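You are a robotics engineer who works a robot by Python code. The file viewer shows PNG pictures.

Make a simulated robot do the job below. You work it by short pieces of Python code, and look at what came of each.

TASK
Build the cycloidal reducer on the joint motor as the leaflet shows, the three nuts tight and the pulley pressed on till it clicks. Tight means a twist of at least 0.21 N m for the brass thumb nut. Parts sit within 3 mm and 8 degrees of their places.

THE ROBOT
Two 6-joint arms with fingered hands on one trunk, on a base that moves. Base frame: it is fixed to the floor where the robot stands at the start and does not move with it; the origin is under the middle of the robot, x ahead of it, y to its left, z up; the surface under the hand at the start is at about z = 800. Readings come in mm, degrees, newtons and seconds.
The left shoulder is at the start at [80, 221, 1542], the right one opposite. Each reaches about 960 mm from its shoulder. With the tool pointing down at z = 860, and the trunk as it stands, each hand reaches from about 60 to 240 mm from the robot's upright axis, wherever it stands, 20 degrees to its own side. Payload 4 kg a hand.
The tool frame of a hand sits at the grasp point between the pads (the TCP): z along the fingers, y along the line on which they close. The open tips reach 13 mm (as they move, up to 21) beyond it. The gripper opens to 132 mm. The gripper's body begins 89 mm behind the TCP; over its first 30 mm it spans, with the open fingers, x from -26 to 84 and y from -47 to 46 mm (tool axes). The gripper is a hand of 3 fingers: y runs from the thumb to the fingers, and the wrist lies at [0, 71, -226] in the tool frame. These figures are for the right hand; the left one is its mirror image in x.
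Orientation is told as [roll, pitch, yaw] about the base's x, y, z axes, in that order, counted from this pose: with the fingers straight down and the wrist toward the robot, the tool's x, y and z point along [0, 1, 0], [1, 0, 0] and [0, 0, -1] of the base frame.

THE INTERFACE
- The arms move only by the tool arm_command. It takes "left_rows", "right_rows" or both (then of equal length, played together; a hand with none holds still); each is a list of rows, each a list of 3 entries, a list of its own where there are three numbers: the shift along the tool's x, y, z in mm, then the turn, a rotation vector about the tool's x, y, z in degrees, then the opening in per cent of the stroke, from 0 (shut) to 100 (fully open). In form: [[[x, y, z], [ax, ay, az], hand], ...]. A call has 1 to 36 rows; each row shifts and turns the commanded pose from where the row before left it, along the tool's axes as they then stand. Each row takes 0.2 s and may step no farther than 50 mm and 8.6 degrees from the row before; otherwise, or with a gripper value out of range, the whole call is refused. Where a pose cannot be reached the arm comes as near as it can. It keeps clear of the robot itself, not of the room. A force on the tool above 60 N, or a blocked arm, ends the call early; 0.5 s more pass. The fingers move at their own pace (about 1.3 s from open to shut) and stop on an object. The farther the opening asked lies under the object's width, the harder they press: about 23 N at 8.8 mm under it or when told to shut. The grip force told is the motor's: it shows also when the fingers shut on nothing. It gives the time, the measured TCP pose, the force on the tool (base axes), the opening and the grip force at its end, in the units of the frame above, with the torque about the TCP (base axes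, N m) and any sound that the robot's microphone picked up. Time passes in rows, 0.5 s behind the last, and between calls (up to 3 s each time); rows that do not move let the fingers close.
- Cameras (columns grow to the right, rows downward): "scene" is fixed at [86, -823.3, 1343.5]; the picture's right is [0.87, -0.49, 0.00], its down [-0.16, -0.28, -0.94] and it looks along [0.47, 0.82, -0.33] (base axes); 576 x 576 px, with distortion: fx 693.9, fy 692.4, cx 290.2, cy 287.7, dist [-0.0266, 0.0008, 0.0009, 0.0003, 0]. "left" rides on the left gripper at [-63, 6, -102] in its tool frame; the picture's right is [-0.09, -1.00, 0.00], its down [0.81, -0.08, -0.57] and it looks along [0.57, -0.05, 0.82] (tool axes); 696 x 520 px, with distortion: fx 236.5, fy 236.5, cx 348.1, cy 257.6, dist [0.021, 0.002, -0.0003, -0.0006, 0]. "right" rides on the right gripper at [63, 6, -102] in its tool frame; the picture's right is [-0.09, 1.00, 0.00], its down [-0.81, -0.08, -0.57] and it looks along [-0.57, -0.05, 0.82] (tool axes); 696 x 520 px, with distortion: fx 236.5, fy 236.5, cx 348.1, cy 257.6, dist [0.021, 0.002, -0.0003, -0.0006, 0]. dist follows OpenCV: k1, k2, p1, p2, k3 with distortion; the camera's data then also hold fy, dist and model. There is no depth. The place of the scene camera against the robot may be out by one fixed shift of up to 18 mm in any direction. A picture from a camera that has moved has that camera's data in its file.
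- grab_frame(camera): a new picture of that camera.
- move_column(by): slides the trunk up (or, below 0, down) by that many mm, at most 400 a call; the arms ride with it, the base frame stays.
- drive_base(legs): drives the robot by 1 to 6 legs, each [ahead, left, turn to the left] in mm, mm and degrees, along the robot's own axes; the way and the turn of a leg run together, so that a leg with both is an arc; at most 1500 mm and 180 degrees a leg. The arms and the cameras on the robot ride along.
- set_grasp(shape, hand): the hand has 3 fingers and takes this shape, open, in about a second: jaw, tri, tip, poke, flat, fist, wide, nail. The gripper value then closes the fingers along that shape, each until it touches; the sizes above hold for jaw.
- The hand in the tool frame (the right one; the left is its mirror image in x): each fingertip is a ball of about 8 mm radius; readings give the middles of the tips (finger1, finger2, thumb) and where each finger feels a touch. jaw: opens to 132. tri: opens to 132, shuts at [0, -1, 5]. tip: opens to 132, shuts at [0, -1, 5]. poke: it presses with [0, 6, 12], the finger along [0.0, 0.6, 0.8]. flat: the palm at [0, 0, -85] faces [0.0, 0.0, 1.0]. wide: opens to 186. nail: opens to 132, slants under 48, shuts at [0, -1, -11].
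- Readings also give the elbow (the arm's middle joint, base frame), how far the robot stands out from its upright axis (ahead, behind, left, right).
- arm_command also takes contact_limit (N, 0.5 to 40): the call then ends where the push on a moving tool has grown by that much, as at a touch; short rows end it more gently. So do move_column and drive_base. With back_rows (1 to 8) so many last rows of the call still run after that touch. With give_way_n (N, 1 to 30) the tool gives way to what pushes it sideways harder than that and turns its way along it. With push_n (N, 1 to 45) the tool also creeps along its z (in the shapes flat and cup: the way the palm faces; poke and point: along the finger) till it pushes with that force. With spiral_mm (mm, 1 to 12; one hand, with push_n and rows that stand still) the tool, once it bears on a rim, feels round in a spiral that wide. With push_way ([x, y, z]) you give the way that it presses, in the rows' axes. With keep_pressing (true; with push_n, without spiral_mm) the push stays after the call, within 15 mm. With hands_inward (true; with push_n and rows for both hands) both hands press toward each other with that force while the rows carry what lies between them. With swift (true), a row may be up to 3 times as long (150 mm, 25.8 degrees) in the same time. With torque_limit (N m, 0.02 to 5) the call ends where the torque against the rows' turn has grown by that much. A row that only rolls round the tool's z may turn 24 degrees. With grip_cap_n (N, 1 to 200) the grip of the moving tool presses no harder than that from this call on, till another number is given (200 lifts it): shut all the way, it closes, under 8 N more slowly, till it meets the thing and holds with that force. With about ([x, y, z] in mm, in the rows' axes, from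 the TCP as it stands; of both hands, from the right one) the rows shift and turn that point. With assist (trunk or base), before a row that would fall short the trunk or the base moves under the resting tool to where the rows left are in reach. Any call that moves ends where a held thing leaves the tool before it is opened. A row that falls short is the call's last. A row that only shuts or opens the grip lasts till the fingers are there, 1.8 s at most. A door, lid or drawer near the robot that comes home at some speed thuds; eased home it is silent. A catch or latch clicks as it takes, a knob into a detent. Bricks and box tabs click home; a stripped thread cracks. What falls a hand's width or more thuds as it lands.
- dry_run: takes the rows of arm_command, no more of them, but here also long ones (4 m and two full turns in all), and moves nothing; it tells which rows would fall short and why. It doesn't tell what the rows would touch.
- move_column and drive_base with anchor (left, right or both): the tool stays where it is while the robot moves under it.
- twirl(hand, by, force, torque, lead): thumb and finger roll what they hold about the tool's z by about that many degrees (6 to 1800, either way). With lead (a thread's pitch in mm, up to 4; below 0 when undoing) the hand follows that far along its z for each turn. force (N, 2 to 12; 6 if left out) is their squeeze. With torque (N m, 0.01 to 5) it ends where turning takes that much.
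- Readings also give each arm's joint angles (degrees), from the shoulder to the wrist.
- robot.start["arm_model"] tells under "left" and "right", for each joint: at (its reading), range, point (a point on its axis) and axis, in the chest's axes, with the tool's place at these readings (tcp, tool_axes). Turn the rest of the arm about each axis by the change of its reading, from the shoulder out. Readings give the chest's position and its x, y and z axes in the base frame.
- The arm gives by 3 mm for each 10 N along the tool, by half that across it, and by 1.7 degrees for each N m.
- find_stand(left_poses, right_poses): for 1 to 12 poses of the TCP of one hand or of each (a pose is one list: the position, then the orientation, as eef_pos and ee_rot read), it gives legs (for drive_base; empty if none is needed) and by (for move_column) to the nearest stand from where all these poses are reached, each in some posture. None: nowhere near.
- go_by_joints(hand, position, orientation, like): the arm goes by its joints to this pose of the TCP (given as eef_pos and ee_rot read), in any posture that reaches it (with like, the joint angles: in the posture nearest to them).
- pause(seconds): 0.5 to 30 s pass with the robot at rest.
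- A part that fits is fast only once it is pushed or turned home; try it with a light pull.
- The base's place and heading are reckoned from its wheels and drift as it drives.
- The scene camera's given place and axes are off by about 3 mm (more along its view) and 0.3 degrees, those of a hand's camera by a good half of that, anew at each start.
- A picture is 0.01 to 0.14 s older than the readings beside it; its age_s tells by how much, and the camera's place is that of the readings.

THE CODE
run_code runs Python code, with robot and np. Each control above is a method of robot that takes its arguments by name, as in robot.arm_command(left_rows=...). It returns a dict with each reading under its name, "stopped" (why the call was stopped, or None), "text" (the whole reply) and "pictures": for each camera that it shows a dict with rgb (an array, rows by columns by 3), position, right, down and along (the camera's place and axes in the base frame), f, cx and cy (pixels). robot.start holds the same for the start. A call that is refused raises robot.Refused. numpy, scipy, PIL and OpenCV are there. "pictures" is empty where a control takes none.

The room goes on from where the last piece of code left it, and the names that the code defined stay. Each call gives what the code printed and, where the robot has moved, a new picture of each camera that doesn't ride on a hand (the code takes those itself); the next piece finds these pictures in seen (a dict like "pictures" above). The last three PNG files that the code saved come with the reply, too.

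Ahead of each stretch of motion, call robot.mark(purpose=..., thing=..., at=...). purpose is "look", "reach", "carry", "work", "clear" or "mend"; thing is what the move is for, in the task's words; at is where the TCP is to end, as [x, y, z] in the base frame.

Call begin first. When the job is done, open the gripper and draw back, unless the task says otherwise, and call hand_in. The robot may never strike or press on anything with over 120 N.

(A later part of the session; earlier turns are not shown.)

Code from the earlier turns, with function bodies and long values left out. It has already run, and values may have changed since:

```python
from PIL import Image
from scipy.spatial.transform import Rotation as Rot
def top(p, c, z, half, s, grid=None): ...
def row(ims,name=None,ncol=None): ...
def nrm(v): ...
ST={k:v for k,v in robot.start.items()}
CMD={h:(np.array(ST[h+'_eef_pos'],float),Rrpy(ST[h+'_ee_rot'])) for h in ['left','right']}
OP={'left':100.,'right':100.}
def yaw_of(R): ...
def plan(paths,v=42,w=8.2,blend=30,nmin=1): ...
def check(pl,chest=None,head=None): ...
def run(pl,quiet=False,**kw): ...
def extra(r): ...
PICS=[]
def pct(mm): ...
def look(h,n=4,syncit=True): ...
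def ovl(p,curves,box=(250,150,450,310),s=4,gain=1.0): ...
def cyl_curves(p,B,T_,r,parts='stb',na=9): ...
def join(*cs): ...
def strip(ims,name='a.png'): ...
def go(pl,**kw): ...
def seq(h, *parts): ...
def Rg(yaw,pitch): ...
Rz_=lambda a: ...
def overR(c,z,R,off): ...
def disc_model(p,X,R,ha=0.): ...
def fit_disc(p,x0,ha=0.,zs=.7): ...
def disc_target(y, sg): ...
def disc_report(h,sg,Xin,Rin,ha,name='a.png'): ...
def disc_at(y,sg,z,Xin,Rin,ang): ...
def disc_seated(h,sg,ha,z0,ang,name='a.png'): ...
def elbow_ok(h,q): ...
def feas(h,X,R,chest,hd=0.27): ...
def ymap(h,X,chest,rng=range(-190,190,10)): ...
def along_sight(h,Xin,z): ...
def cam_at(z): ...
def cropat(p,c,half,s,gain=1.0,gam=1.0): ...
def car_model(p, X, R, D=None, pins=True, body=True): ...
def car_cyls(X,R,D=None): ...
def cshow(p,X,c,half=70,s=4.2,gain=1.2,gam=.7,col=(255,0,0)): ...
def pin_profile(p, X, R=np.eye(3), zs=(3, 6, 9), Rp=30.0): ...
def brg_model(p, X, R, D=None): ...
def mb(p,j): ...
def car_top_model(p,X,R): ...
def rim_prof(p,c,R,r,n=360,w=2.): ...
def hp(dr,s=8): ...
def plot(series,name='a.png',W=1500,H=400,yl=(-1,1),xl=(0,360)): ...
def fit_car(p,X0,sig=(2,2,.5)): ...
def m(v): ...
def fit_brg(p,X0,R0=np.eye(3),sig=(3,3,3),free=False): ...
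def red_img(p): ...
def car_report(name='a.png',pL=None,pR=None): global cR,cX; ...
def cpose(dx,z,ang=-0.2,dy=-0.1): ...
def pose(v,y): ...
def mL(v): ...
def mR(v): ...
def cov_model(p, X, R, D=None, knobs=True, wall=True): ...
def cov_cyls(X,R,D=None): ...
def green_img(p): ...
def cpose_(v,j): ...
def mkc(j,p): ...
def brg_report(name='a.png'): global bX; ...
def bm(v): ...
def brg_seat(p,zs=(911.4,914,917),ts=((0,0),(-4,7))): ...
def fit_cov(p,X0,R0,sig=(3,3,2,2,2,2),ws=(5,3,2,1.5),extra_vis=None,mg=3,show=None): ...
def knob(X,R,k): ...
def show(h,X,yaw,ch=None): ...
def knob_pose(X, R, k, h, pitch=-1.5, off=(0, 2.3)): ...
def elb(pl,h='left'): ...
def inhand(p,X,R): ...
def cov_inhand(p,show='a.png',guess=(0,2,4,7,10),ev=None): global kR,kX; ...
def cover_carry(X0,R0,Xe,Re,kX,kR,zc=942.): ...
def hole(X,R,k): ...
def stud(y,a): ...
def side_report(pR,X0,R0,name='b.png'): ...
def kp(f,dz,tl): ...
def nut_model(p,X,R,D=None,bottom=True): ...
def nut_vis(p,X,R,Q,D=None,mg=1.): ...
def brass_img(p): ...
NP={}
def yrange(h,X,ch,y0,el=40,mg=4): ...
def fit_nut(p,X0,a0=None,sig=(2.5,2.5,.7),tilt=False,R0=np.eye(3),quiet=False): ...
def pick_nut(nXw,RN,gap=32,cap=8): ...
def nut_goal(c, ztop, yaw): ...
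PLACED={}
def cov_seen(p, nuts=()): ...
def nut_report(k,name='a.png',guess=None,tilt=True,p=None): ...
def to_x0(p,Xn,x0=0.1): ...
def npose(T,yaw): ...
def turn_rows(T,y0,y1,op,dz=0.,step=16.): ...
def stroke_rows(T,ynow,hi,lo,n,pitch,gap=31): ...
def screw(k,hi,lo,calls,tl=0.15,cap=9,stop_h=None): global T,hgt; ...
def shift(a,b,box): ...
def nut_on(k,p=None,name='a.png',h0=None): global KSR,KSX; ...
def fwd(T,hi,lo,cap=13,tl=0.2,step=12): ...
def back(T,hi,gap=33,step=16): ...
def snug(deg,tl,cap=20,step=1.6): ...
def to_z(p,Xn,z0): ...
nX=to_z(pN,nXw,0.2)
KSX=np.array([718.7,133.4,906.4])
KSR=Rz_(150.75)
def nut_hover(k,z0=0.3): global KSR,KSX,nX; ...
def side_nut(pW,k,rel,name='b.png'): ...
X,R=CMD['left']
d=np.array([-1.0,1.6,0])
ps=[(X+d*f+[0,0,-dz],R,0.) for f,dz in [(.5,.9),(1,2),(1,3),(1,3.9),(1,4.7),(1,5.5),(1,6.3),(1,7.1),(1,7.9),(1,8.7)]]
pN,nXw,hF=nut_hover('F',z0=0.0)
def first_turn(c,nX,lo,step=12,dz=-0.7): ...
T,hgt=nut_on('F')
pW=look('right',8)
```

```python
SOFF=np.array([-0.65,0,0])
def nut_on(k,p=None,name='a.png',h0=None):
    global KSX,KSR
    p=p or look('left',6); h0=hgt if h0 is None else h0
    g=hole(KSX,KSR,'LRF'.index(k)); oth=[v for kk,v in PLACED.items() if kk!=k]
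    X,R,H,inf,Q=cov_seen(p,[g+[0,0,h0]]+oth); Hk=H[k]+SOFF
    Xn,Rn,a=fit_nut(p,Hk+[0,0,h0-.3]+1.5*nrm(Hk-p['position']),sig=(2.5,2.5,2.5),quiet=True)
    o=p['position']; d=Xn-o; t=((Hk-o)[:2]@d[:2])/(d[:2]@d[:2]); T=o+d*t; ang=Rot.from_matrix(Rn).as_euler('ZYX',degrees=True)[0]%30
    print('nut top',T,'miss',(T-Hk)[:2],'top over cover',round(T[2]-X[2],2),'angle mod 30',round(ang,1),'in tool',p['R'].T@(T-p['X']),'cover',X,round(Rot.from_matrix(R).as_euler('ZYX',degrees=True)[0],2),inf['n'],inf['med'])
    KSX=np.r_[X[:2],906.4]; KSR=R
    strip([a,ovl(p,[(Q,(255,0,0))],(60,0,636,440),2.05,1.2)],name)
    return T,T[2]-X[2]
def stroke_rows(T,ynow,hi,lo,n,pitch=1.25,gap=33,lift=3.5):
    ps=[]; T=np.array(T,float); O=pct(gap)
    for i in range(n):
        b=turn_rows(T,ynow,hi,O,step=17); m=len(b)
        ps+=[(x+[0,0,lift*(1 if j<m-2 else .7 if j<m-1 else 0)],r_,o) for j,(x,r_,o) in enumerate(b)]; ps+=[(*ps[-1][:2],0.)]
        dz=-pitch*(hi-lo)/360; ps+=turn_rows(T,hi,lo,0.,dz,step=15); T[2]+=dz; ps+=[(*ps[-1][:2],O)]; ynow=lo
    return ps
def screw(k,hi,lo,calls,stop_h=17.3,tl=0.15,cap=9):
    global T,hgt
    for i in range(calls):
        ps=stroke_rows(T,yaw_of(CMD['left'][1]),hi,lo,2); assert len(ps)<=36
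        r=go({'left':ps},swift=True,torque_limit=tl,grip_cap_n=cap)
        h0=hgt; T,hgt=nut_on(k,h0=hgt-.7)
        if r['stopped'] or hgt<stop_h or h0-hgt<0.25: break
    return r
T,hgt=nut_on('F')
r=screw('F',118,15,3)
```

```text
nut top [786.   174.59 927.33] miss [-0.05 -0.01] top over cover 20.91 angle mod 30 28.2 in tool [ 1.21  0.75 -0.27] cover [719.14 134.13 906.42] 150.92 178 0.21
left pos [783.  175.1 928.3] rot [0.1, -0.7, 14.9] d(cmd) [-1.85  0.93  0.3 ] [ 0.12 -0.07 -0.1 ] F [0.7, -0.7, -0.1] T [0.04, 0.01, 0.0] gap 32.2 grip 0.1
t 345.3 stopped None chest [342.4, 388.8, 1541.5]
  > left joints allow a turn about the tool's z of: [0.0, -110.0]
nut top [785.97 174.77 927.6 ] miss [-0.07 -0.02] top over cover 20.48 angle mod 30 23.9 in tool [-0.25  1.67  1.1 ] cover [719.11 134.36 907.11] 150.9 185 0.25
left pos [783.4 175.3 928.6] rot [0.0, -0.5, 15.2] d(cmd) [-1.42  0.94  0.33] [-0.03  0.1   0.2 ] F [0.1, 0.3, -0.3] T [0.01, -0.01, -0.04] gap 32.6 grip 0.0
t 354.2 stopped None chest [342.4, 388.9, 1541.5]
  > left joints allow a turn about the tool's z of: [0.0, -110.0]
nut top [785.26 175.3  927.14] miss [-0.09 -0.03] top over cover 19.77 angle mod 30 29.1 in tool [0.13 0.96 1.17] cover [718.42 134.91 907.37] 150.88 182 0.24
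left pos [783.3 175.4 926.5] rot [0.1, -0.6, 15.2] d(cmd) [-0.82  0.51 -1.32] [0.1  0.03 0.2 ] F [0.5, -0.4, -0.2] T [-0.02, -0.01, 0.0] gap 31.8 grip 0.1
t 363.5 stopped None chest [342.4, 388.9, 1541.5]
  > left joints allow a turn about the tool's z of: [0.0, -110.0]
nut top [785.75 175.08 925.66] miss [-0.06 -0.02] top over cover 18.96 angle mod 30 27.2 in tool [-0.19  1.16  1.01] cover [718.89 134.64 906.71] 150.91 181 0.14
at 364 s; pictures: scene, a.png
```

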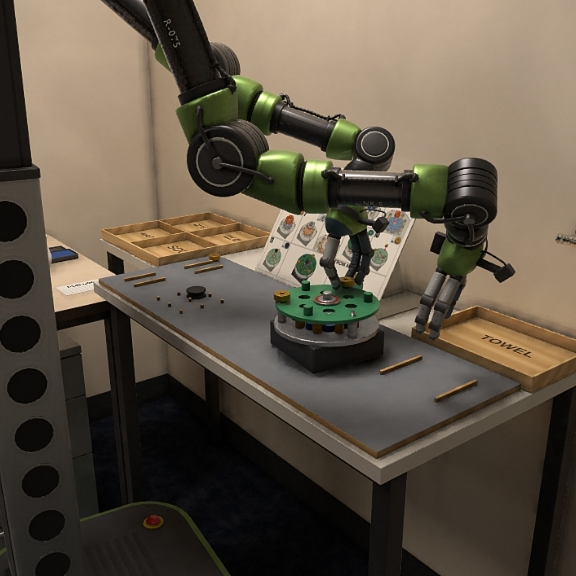

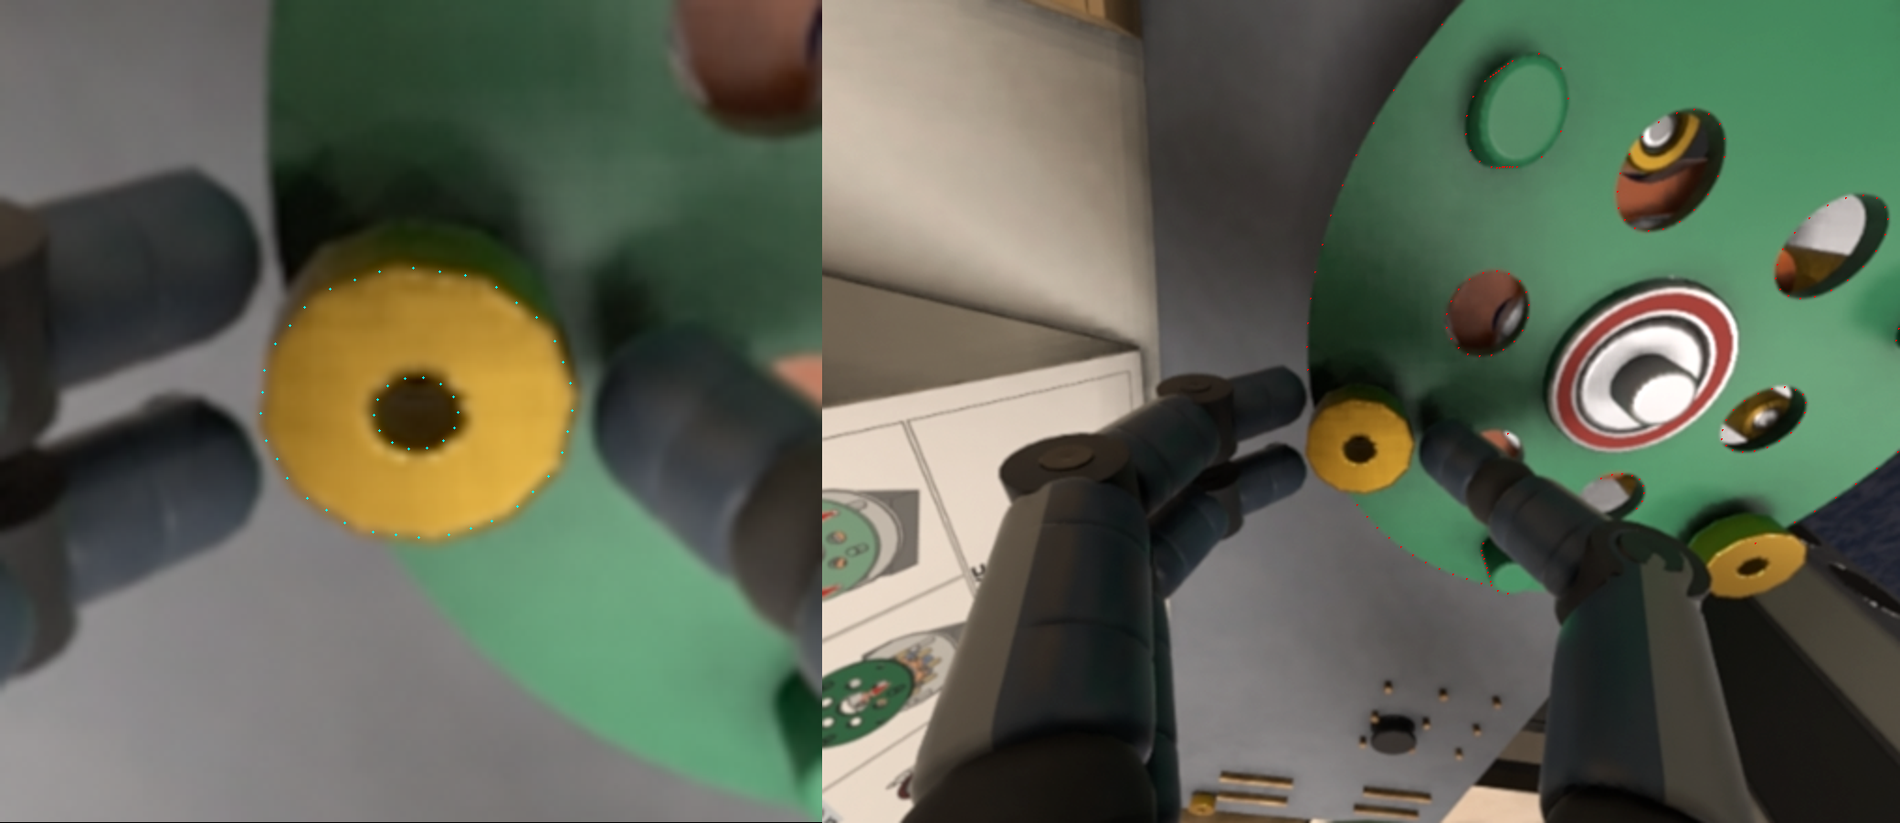

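```python
r=screw('F',119,15,3,stop_h=17.1)
```

```text
left pos [784.  175.  925.6] rot [0.3, -0.5, 15.0] d(cmd) [-0.6   0.33 -0.73] [0.26 0.17 0.  ] F [-0.5, -0.5, -0.3] T [-0.03, -0.01, 0.0] gap 31.6 grip 0.1
t 372.4 stopped None chest [342.3, 388.9, 1541.5]
  > left joints allow a turn about the tool's z of: [0.0, -110.0]
nut top [787.15 174.52 925.37] miss [0.01 0.  ] top over cover 18.47 angle mod 30 22.4 in tool [-0.64  2.41  0.19] cover [720.2 134.1 906.9] 150.87 181 0.14
left pos [785.  174.6 925.2] rot [0.0, -0.6, 14.7] d(cmd) [-1.    0.49 -0.83] [ 0.  -0.  -0.3] F [0.5, 0.3, 0.0] T [-0.01, 0.02, 0.0] gap 31.0 grip 0.0
t 381.0 stopped None chest [342.3, 389.0, 1541.4]
  > left joints allow a turn about the tool's z of: [0.0, -110.0]
nut top [785.54 174.52 924.  ] miss [-0.08 -0.03] top over cover 17.67 angle mod 30 6.7 in tool [0.04 0.52 0.75] cover [718.65 134.17 906.34] 150.85 177 0.24
left pos [782.8 174.1 926.2] rot [-0.2, -0.5, 15.2] d(cmd) [-1.59 -0.01  1.53] [-0.22  0.04  0.2 ] F [0.5, -0.1, 0.3] T [0.02, 0.01, 0.01] gap 32.9 grip 0.0
t 390.0 stopped None chest [342.5, 388.8, 1541.5]
  > left joints allow a turn about the tool's z of: [0.0, -110.0]
nut top [786.22 175.17 923.72] miss [-0.01 -0.  ] top over cover 16.94 angle mod 30 16.2 in tool [0.26 2.29 1.59] cover [719.25 134.84 906.78] 150.81 179 0.24
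at 390 s; pictures: scene, a.png
```

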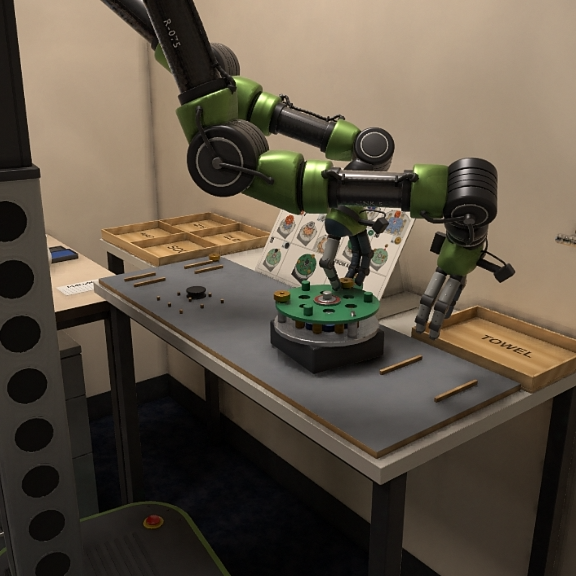

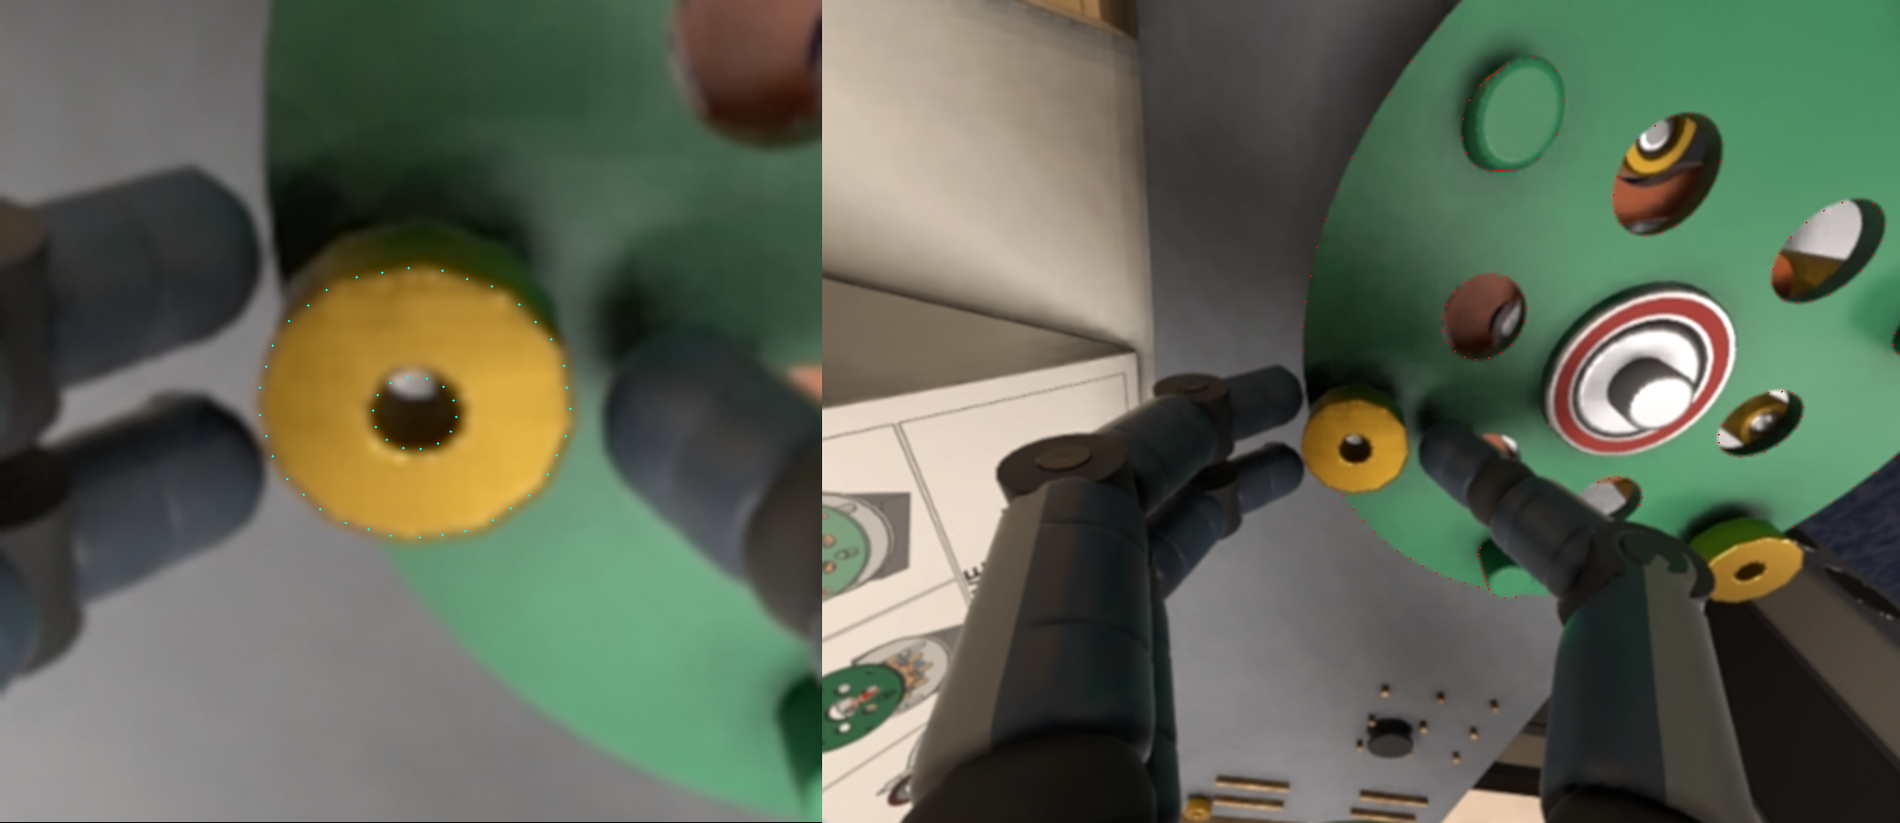

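```python
def finish(k,hi,lo,nmax=4):
    global T,hgt
    for i in range(nmax):
        X,R=CMD['left']; O=pct(33); y0=yaw_of(R); ps=[]
        if OP['left']<1: ps=[(X,R,O)]
        b=turn_rows(T,y0,hi,O,step=16); m=len(b)
        ps+=[(x+[0,0,3.5*(1 if j<m-1 else .5)],r_,o) for j,(x,r_,o) in enumerate(b)]+[(*npose(T,hi),O),(*npose(T,hi),0.)]
        ps+=turn_rows(T,hi,lo,0.,-1.25*(hi-lo)/360,step=9)
        r=go({'left':ps},swift=True,torque_limit=0.12,grip_cap_n=14)
        T,hgt=nut_on(k,h0=hgt-.3)
        if r['stopped'] or ST['left_wrist_torque'][2]>0.1: break
    print(ST['left_touch'],ST['left_fingertips']); return r
r=finish('F',119,17)
```

```text
left pos [785.6 175.2 925.1] rot [0.0, -0.8, 17.2] d(cmd) [0.51 0.48 0.35] [ 0.06 -0.19  0.2 ] F [0.0, -1.2, 0.5] T [0.01, -0.01, 0.06] gap 20.3 grip 9.1
t 395.2 stopped None chest [342.5, 388.5, 1541.4]
  > left joints allow a turn about the tool's z of: [10.0, -100.0]
nut top [786.28 173.99 923.11] miss [-0.07 -0.03] top over cover 16.76 angle mod 30 8.6 in tool [-0.72  0.81  1.86] cover [719.4  133.61 906.35] 150.87 177 0.21
left pos [783.2 173.9 924.3] rot [0.2, -0.6, 17.0] d(cmd) [-1.95  0.37  0.16] [0.19 0.06 0.  ] F [-2.0, 1.5, 2.1] T [0.03, -0.05, 0.04] gap 21.9 grip 14.1
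t 401.5 stopped None chest [342.0, 389.0, 1541.5]
  > left joints allow a turn about the tool's z of: [0.0, -100.0]
nut top [785.9  174.53 923.64] miss [-0.13 -0.05] top over cover 16.4 angle mod 30 26.0 in tool [0.05 1.86 1.4 ] cover [719.05 134.25 907.25] 150.8 179 0.2
left pos [784.1 173.6 924.3] rot [-0.2, -0.4, 31.8] d(cmd) [0. 0. 0.] [0. 0. 0.] F [1.9, -3.9, 0.6] T [0.03, 0.0, -0.05] gap 21.5 grip 14.3
t 407.3 stopped stopped in row 22 (left hand): the torque grew by the amount asked; the commanded pose is now the measured one chest [342.6, 388.6, 1541.5]
  > left joints allow a turn about the tool's z of: [20.0, -90.0]
  > stopped in row 22 (left hand): the torque grew by the amount asked; the commanded pose is now the measured one
nut top [785.49 174.78 922.61] miss [0.01 0.01] top over cover 16.24 angle mod 30 4.8 in tool [1.13 1.48 1.22] cover [718.55 134.34 906.37] 150.88 220 0.24
[[-8.4, 11.4, 4.2], [8.8, 14.3, 5.2], [1.3, -13.5, 3.8]] [[-12.4, 16.6, 3.8], [12.5, 18.9, 5.1], [-0.7, -18.9, 5.0]]
at 407 s; pictures: scene, a.png
```

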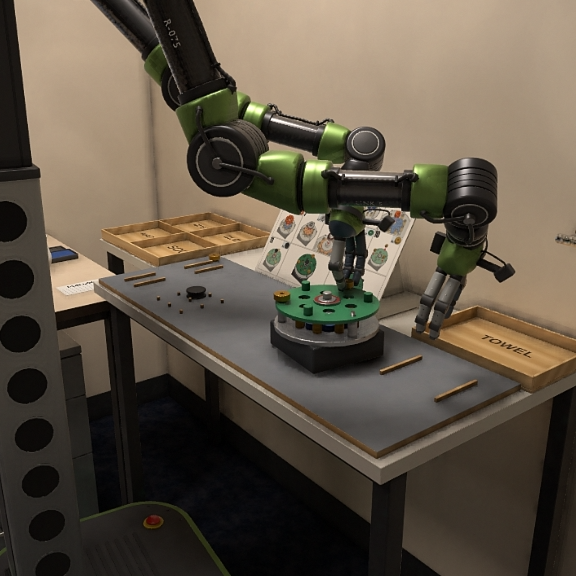

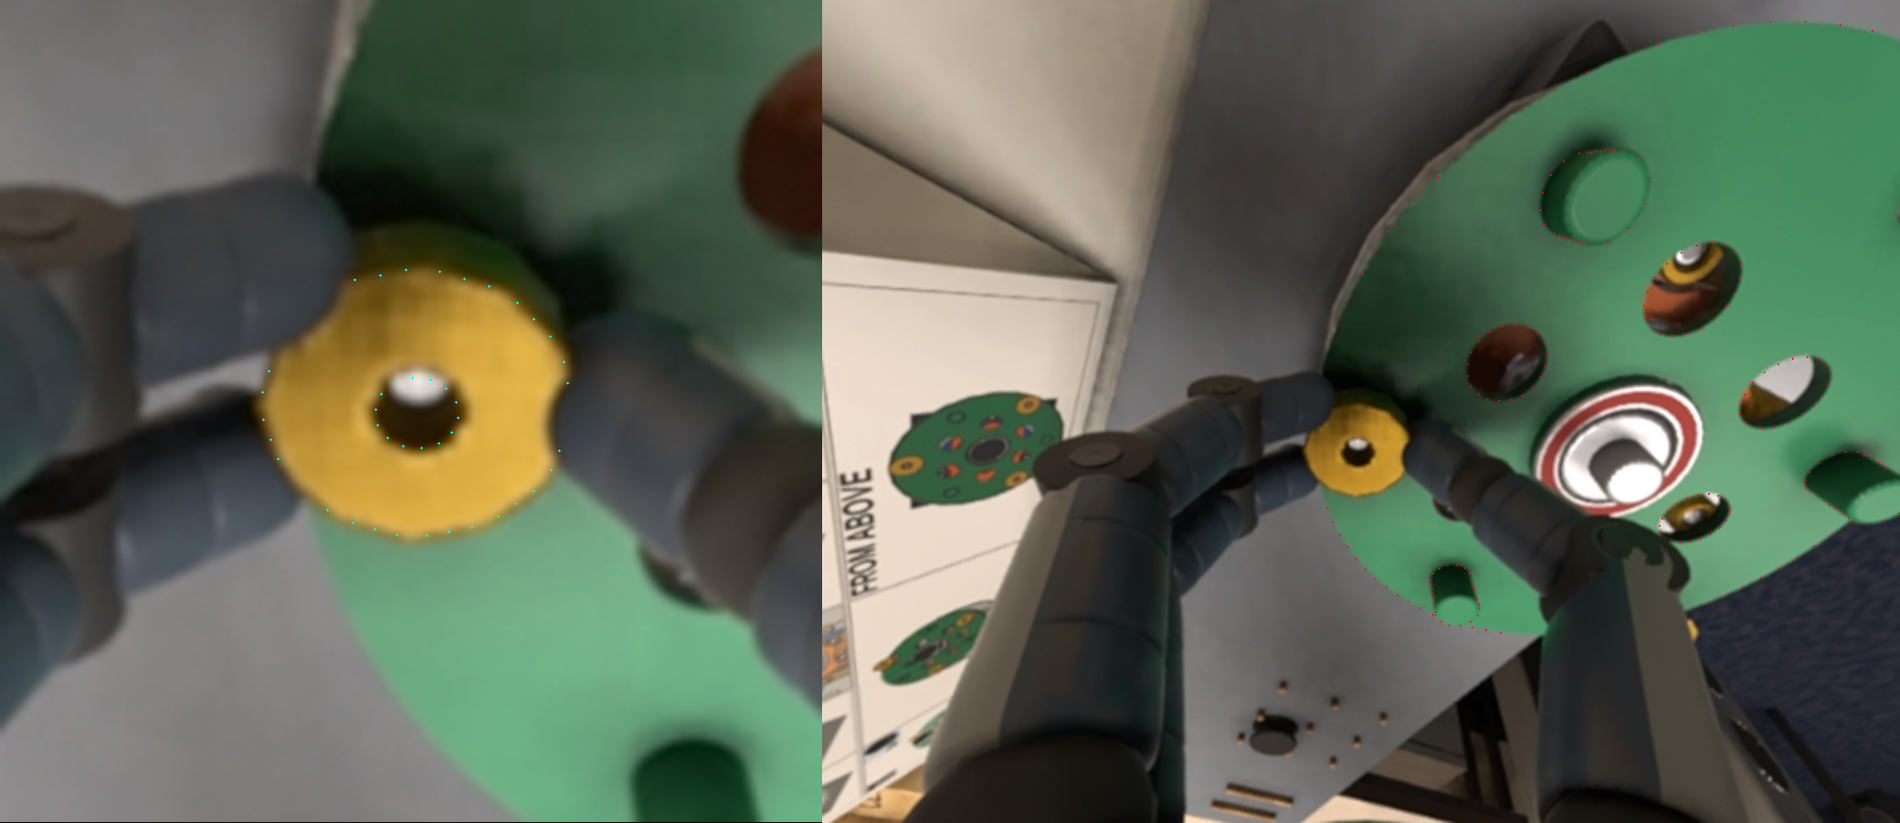

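```python
r=snug(14,0.34,step=2.0)
T,hgt=nut_on('F')
```

```text
left pos [783.3 172.1 923.8] rot [-0.2, -0.6, 19.1] d(cmd) [-1.38 -1.2  -0.02] [ 0.08 -0.12  1.18] F [0.8, -2.9, 0.3] T [0.02, -0.03, 0.28] gap 21.1 grip 20.0
t 410.0 stopped None chest [342.8, 387.9, 1540.9]
  > left joints allow a turn about the tool's z of: [10.0, -100.0]
nut top [785.43 174.81 923.29] miss [-0.02 -0.01] top over cover 16.2 angle mod 30 29.6 in tool [2.08 1.87 0.95] cover [718.45 134.51 907.1 ] 150.79 182 0.25
at 410 s; pictures: scene, a.png
```

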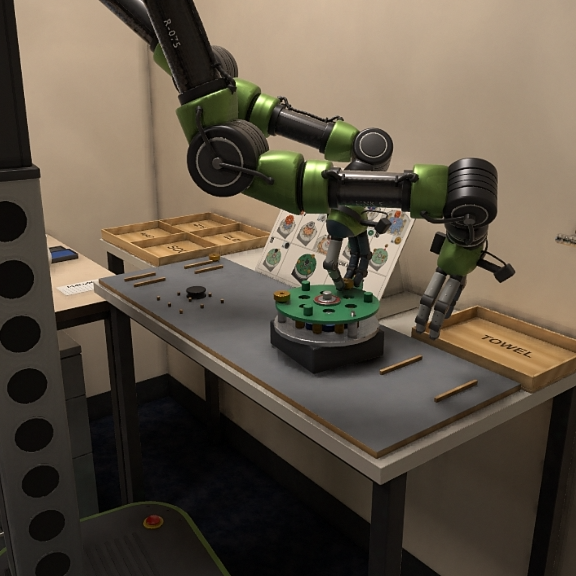

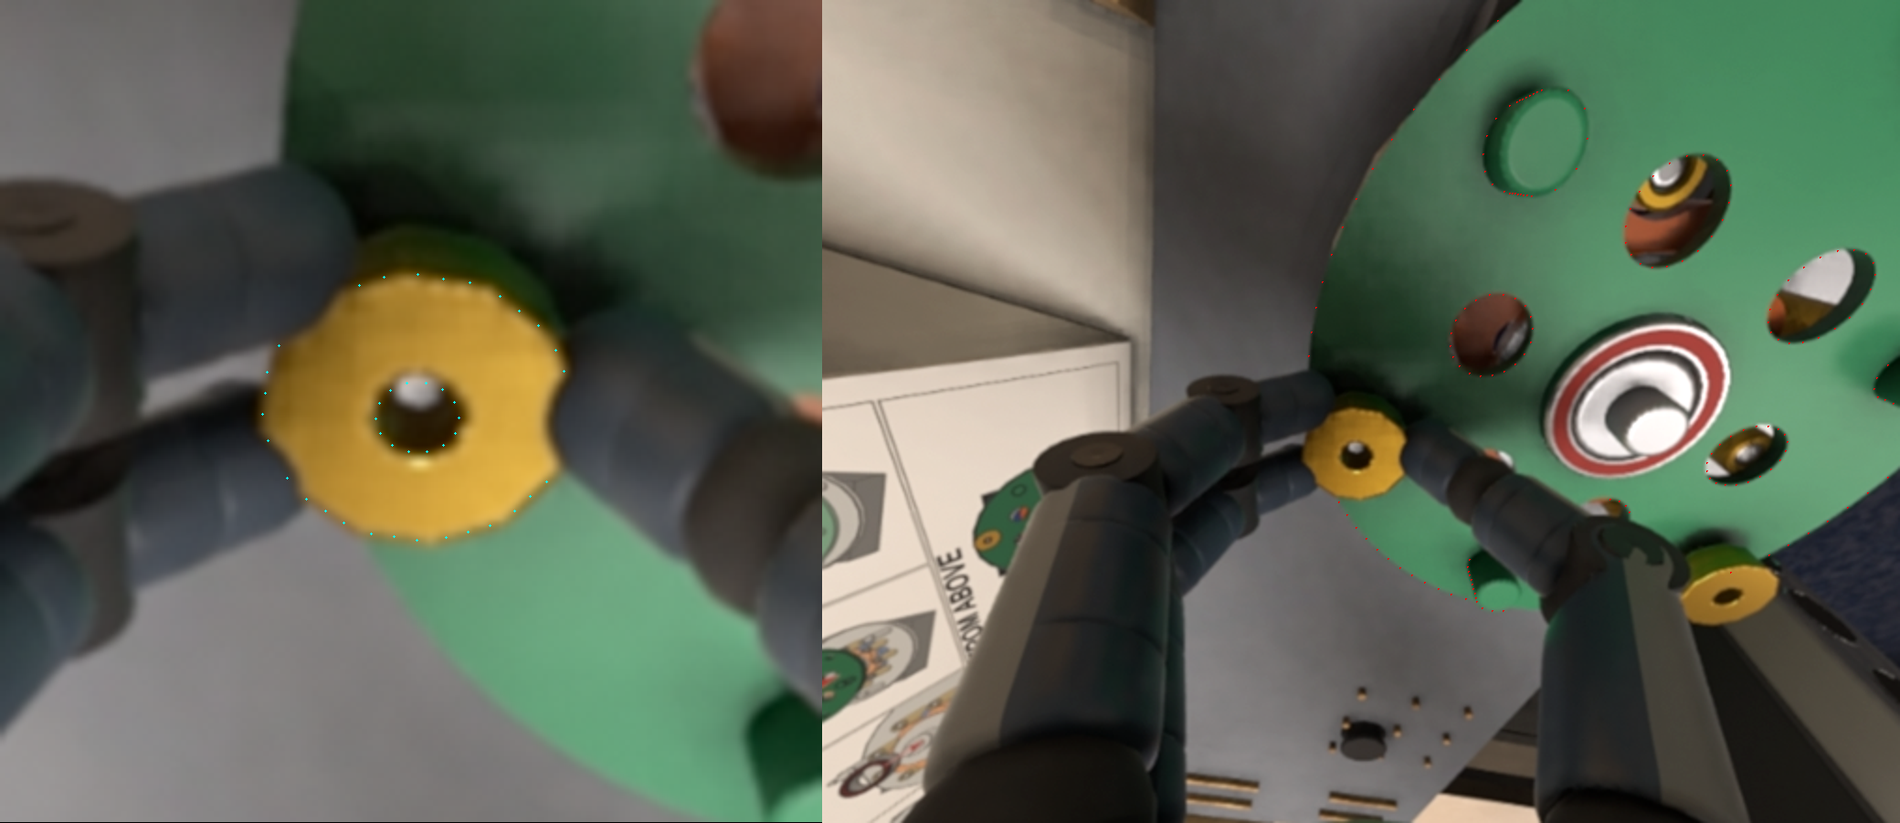

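```python
PLACED['F']=T.copy()
row([top(PICS[23],[767,743],817.5,90,5,20),top(PICS[20],[767,743],817.5,90,5,20)],'a.png')
ims=[Image.fromarray(PICS[i]['rgb']).resize((928,693),Image.BICUBIC) for i in (20,23)]; strip(ims,'b.png')
```

```text
at 410 s; pictures: a.png, b.png
```

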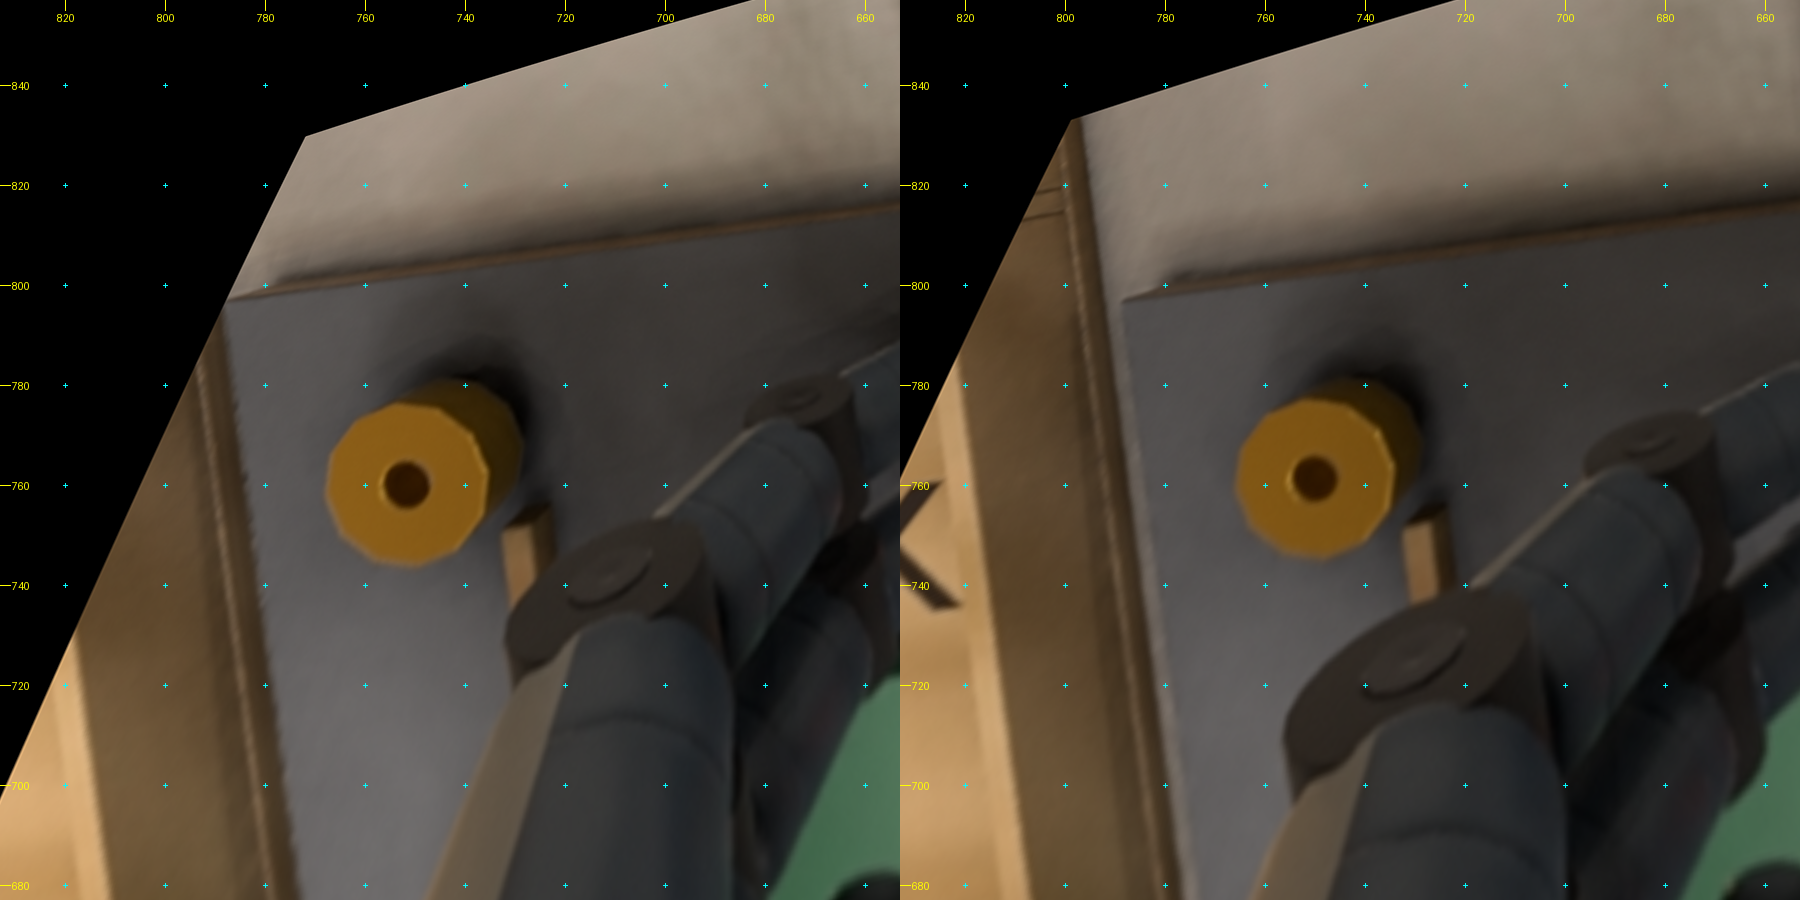

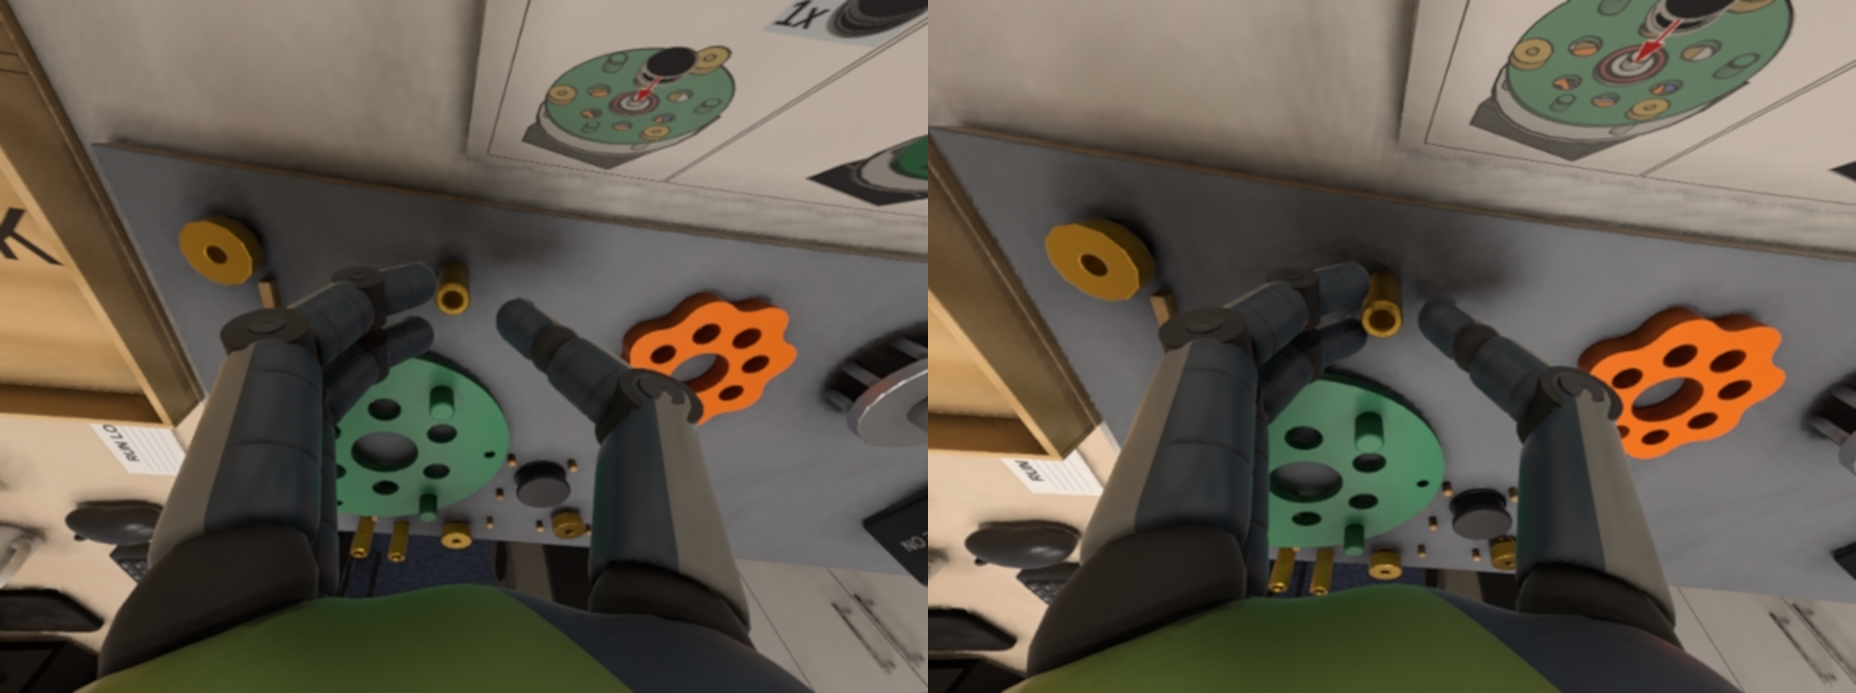

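```python
X,R=CMD['left']; RN=Rg(103,-1.3); XN=overR(NP['n3'][:2]+[1.5,0],850,RN,(0,1.1))
pl=seq('left',('grip',pct(33)),('path',[(X+[0,4,32],Rg(28,-1),None),([755,470,935],Rg(75,-1),None),(XN+[-2,-16,32],RN,None),(XN,RN,None)],dict(v=47,blend=30)))
check(pl); print(elb(pl))
robot.mark(purpose='reach',thing='brass thumb nut',at=[float(v) for v in XN])
r=go(pl,grip_cap_n=10)
pN=look('left',6); nXw,nRw,a=fit_nut(pN,NP['n3'][:3]+[1.5,0,0])
strip([a,Image.fromarray(pN['rgb']).resize((1204,900),Image.BICUBIC)])
```

```text
left 16 margins [23, 20, 17, 16, 16, 16, 17, 18, 18, 18, 17, 17, 17, 17, 19, 21] end q [ 30.06   3.27  77.29  36.62 -93.39  70.67]
[267, 252, 229, 203, 180, 162, 146, 132, 121, 115, 114, 118, 128, 143, 160, 168]
left pos [774.4 743.7 846. ] rot [0.1, -0.8, 102.1] d(cmd) [ 5.67  1.52 -4.  ] [-0.51 -0.01 -0.9 ] F [0.4, 0.5, 0.4] T [0.0, -0.03, -0.01] gap 33.0 grip 0.0
t 414.7 stopped None chest [341.5, 390.5, 1541.0]
  > left joints allow a turn about the tool's z of: [60.0, -90.0]
nut [766.36 742.7  824.48   8.85] 50 0.36 in tool [ 8.96  0.71 22.72] axis [ 0.    0.02 -1.  ]
at 415 s; pictures: scene, a.png
```

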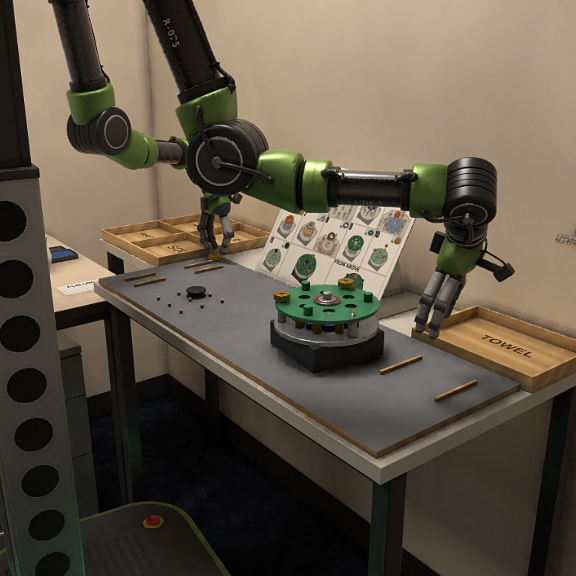

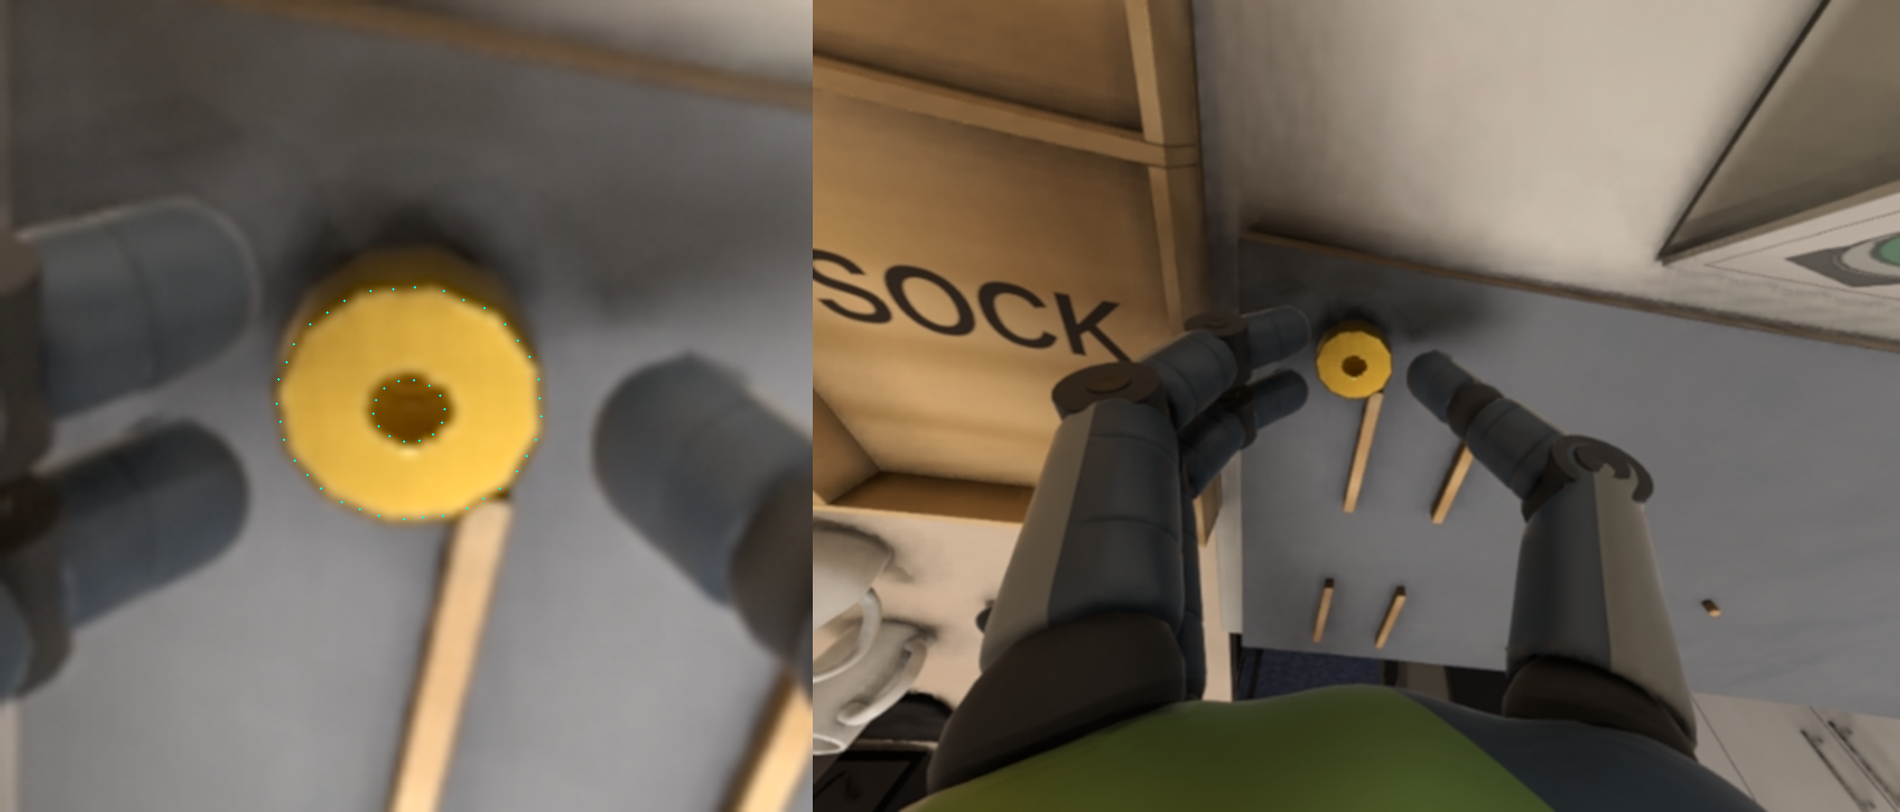

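```python
o=pN['position']; nXw=o+(nXw-o)*(826.8-o[2])/(nXw[2]-o[2]); print(nXw)
XN=overR(nXw[:2],nXw[2]+1.0,RN,(0,1.1))
pl=plan({'left':[(XN+[0,0,16],RN,pct(33)),(XN,RN,pct(33))]},v=8,blend=3)
r=go(pl,contact_limit=3)
p=look('left',6); X_,R_,a=fit_nut(p,p['X']+p['R']@[0.6,1.1,2.0],sig=(2,2,1.5)); t=to_z(p,X_,p['X'][2]-826.8); print('in tool',t); a.save('a.png')
```

```text
[767.63 743.04 826.8 ]
left pos [767.3 741.9 829.3] rot [0.1, -1.8, 103.3] d(cmd) [-0.6   0.02  1.5 ] [0.46 0.21 0.3 ] F [0.6, 0.3, -0.8] T [0.0, 0.01, -0.03] gap 33.0 grip 0.0
t 416.8 stopped None chest [341.7, 390.7, 1541.0]
  > left joints allow a turn about the tool's z of: [260.0, -90.0]
nut [765.24 742.14 824.04   7.66] 44 0.19 in tool [1.71 1.15 5.15] axis [ 0.    0.03 -1.  ]
in tool [0.05 1.28 2.34]
at 417 s; pictures: scene, a.png
```

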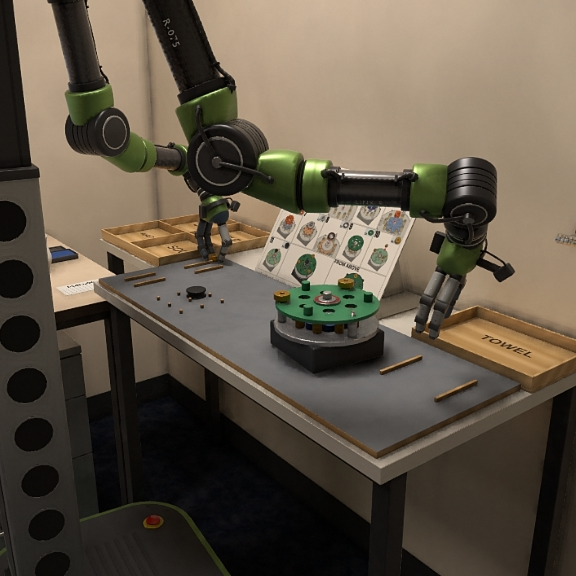

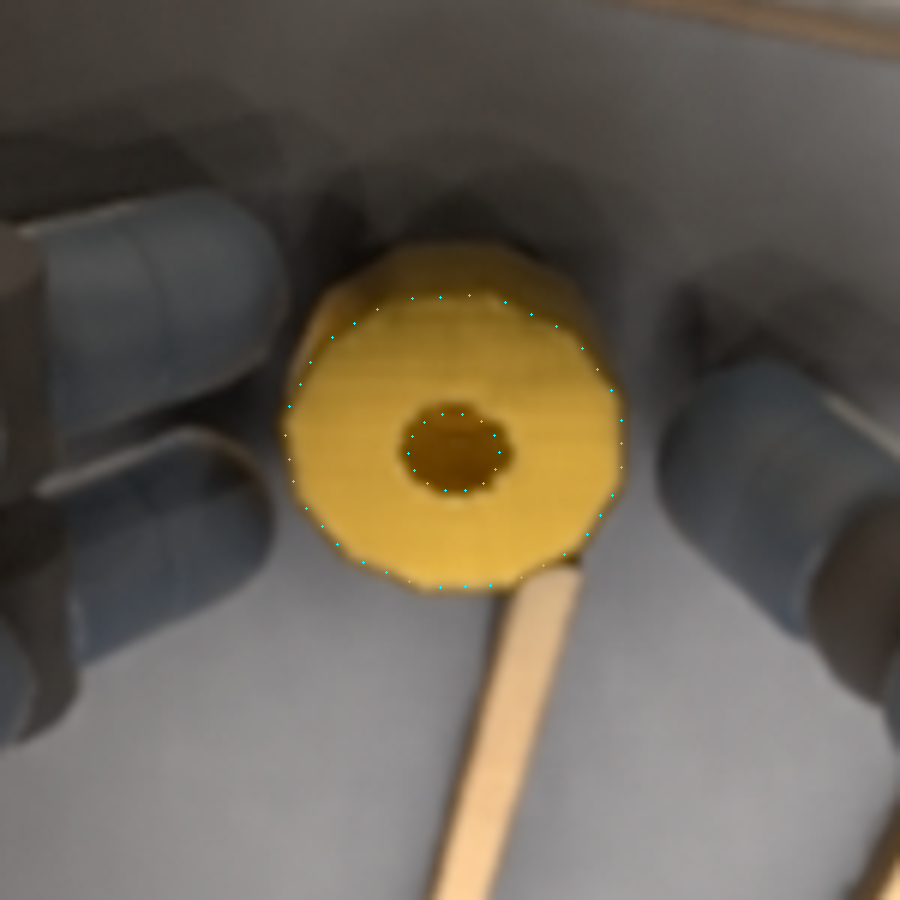

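```python
r=run({'left':[(*CMD['left'],OP['left']),(*CMD['left'],OP['left']),(*CMD['left'],0.)]},push_n=1.5,grip_cap_n=8); extra(r)
pN=look('left',6); nXw,nRw,a=fit_nut(pN,pN['X']+pN['R']@[1,1.1,2.0],sig=(2,2,1.5)); nX=to_z(pN,nXw,pN['X'][2]-826.8); nR=pN['R'].T@Rz_(8); print('in tool',nX,ST['left_touch']); a.save('a.png')
```

```text
left pos [767.  741.5 826.1] rot [0.1, -1.8, 103.3] d(cmd) [0. 0. 0.] [0. 0. 0.] F [-0.3, -0.8, 2.2] T [-0.01, -0.02, 0.02] gap 23.0 grip 8.0
t 418.9 stopped None chest [341.3, 390.3, 1541.0]
  > left joints allow a turn about the tool's z of: [260.0, -90.0]
nut [765.55 742.4  824.07   7.85] 40 0.25 in tool [1.62 1.05 2.29] axis [ 0.    0.03 -1.  ]
in tool [-0.06  1.19 -0.47] [[-6.5, 13.5, 4.9], [6.9, 12.9, 5.7], [-0.3, -13.7, 4.6]]
at 419 s; pictures: scene, a.png
```

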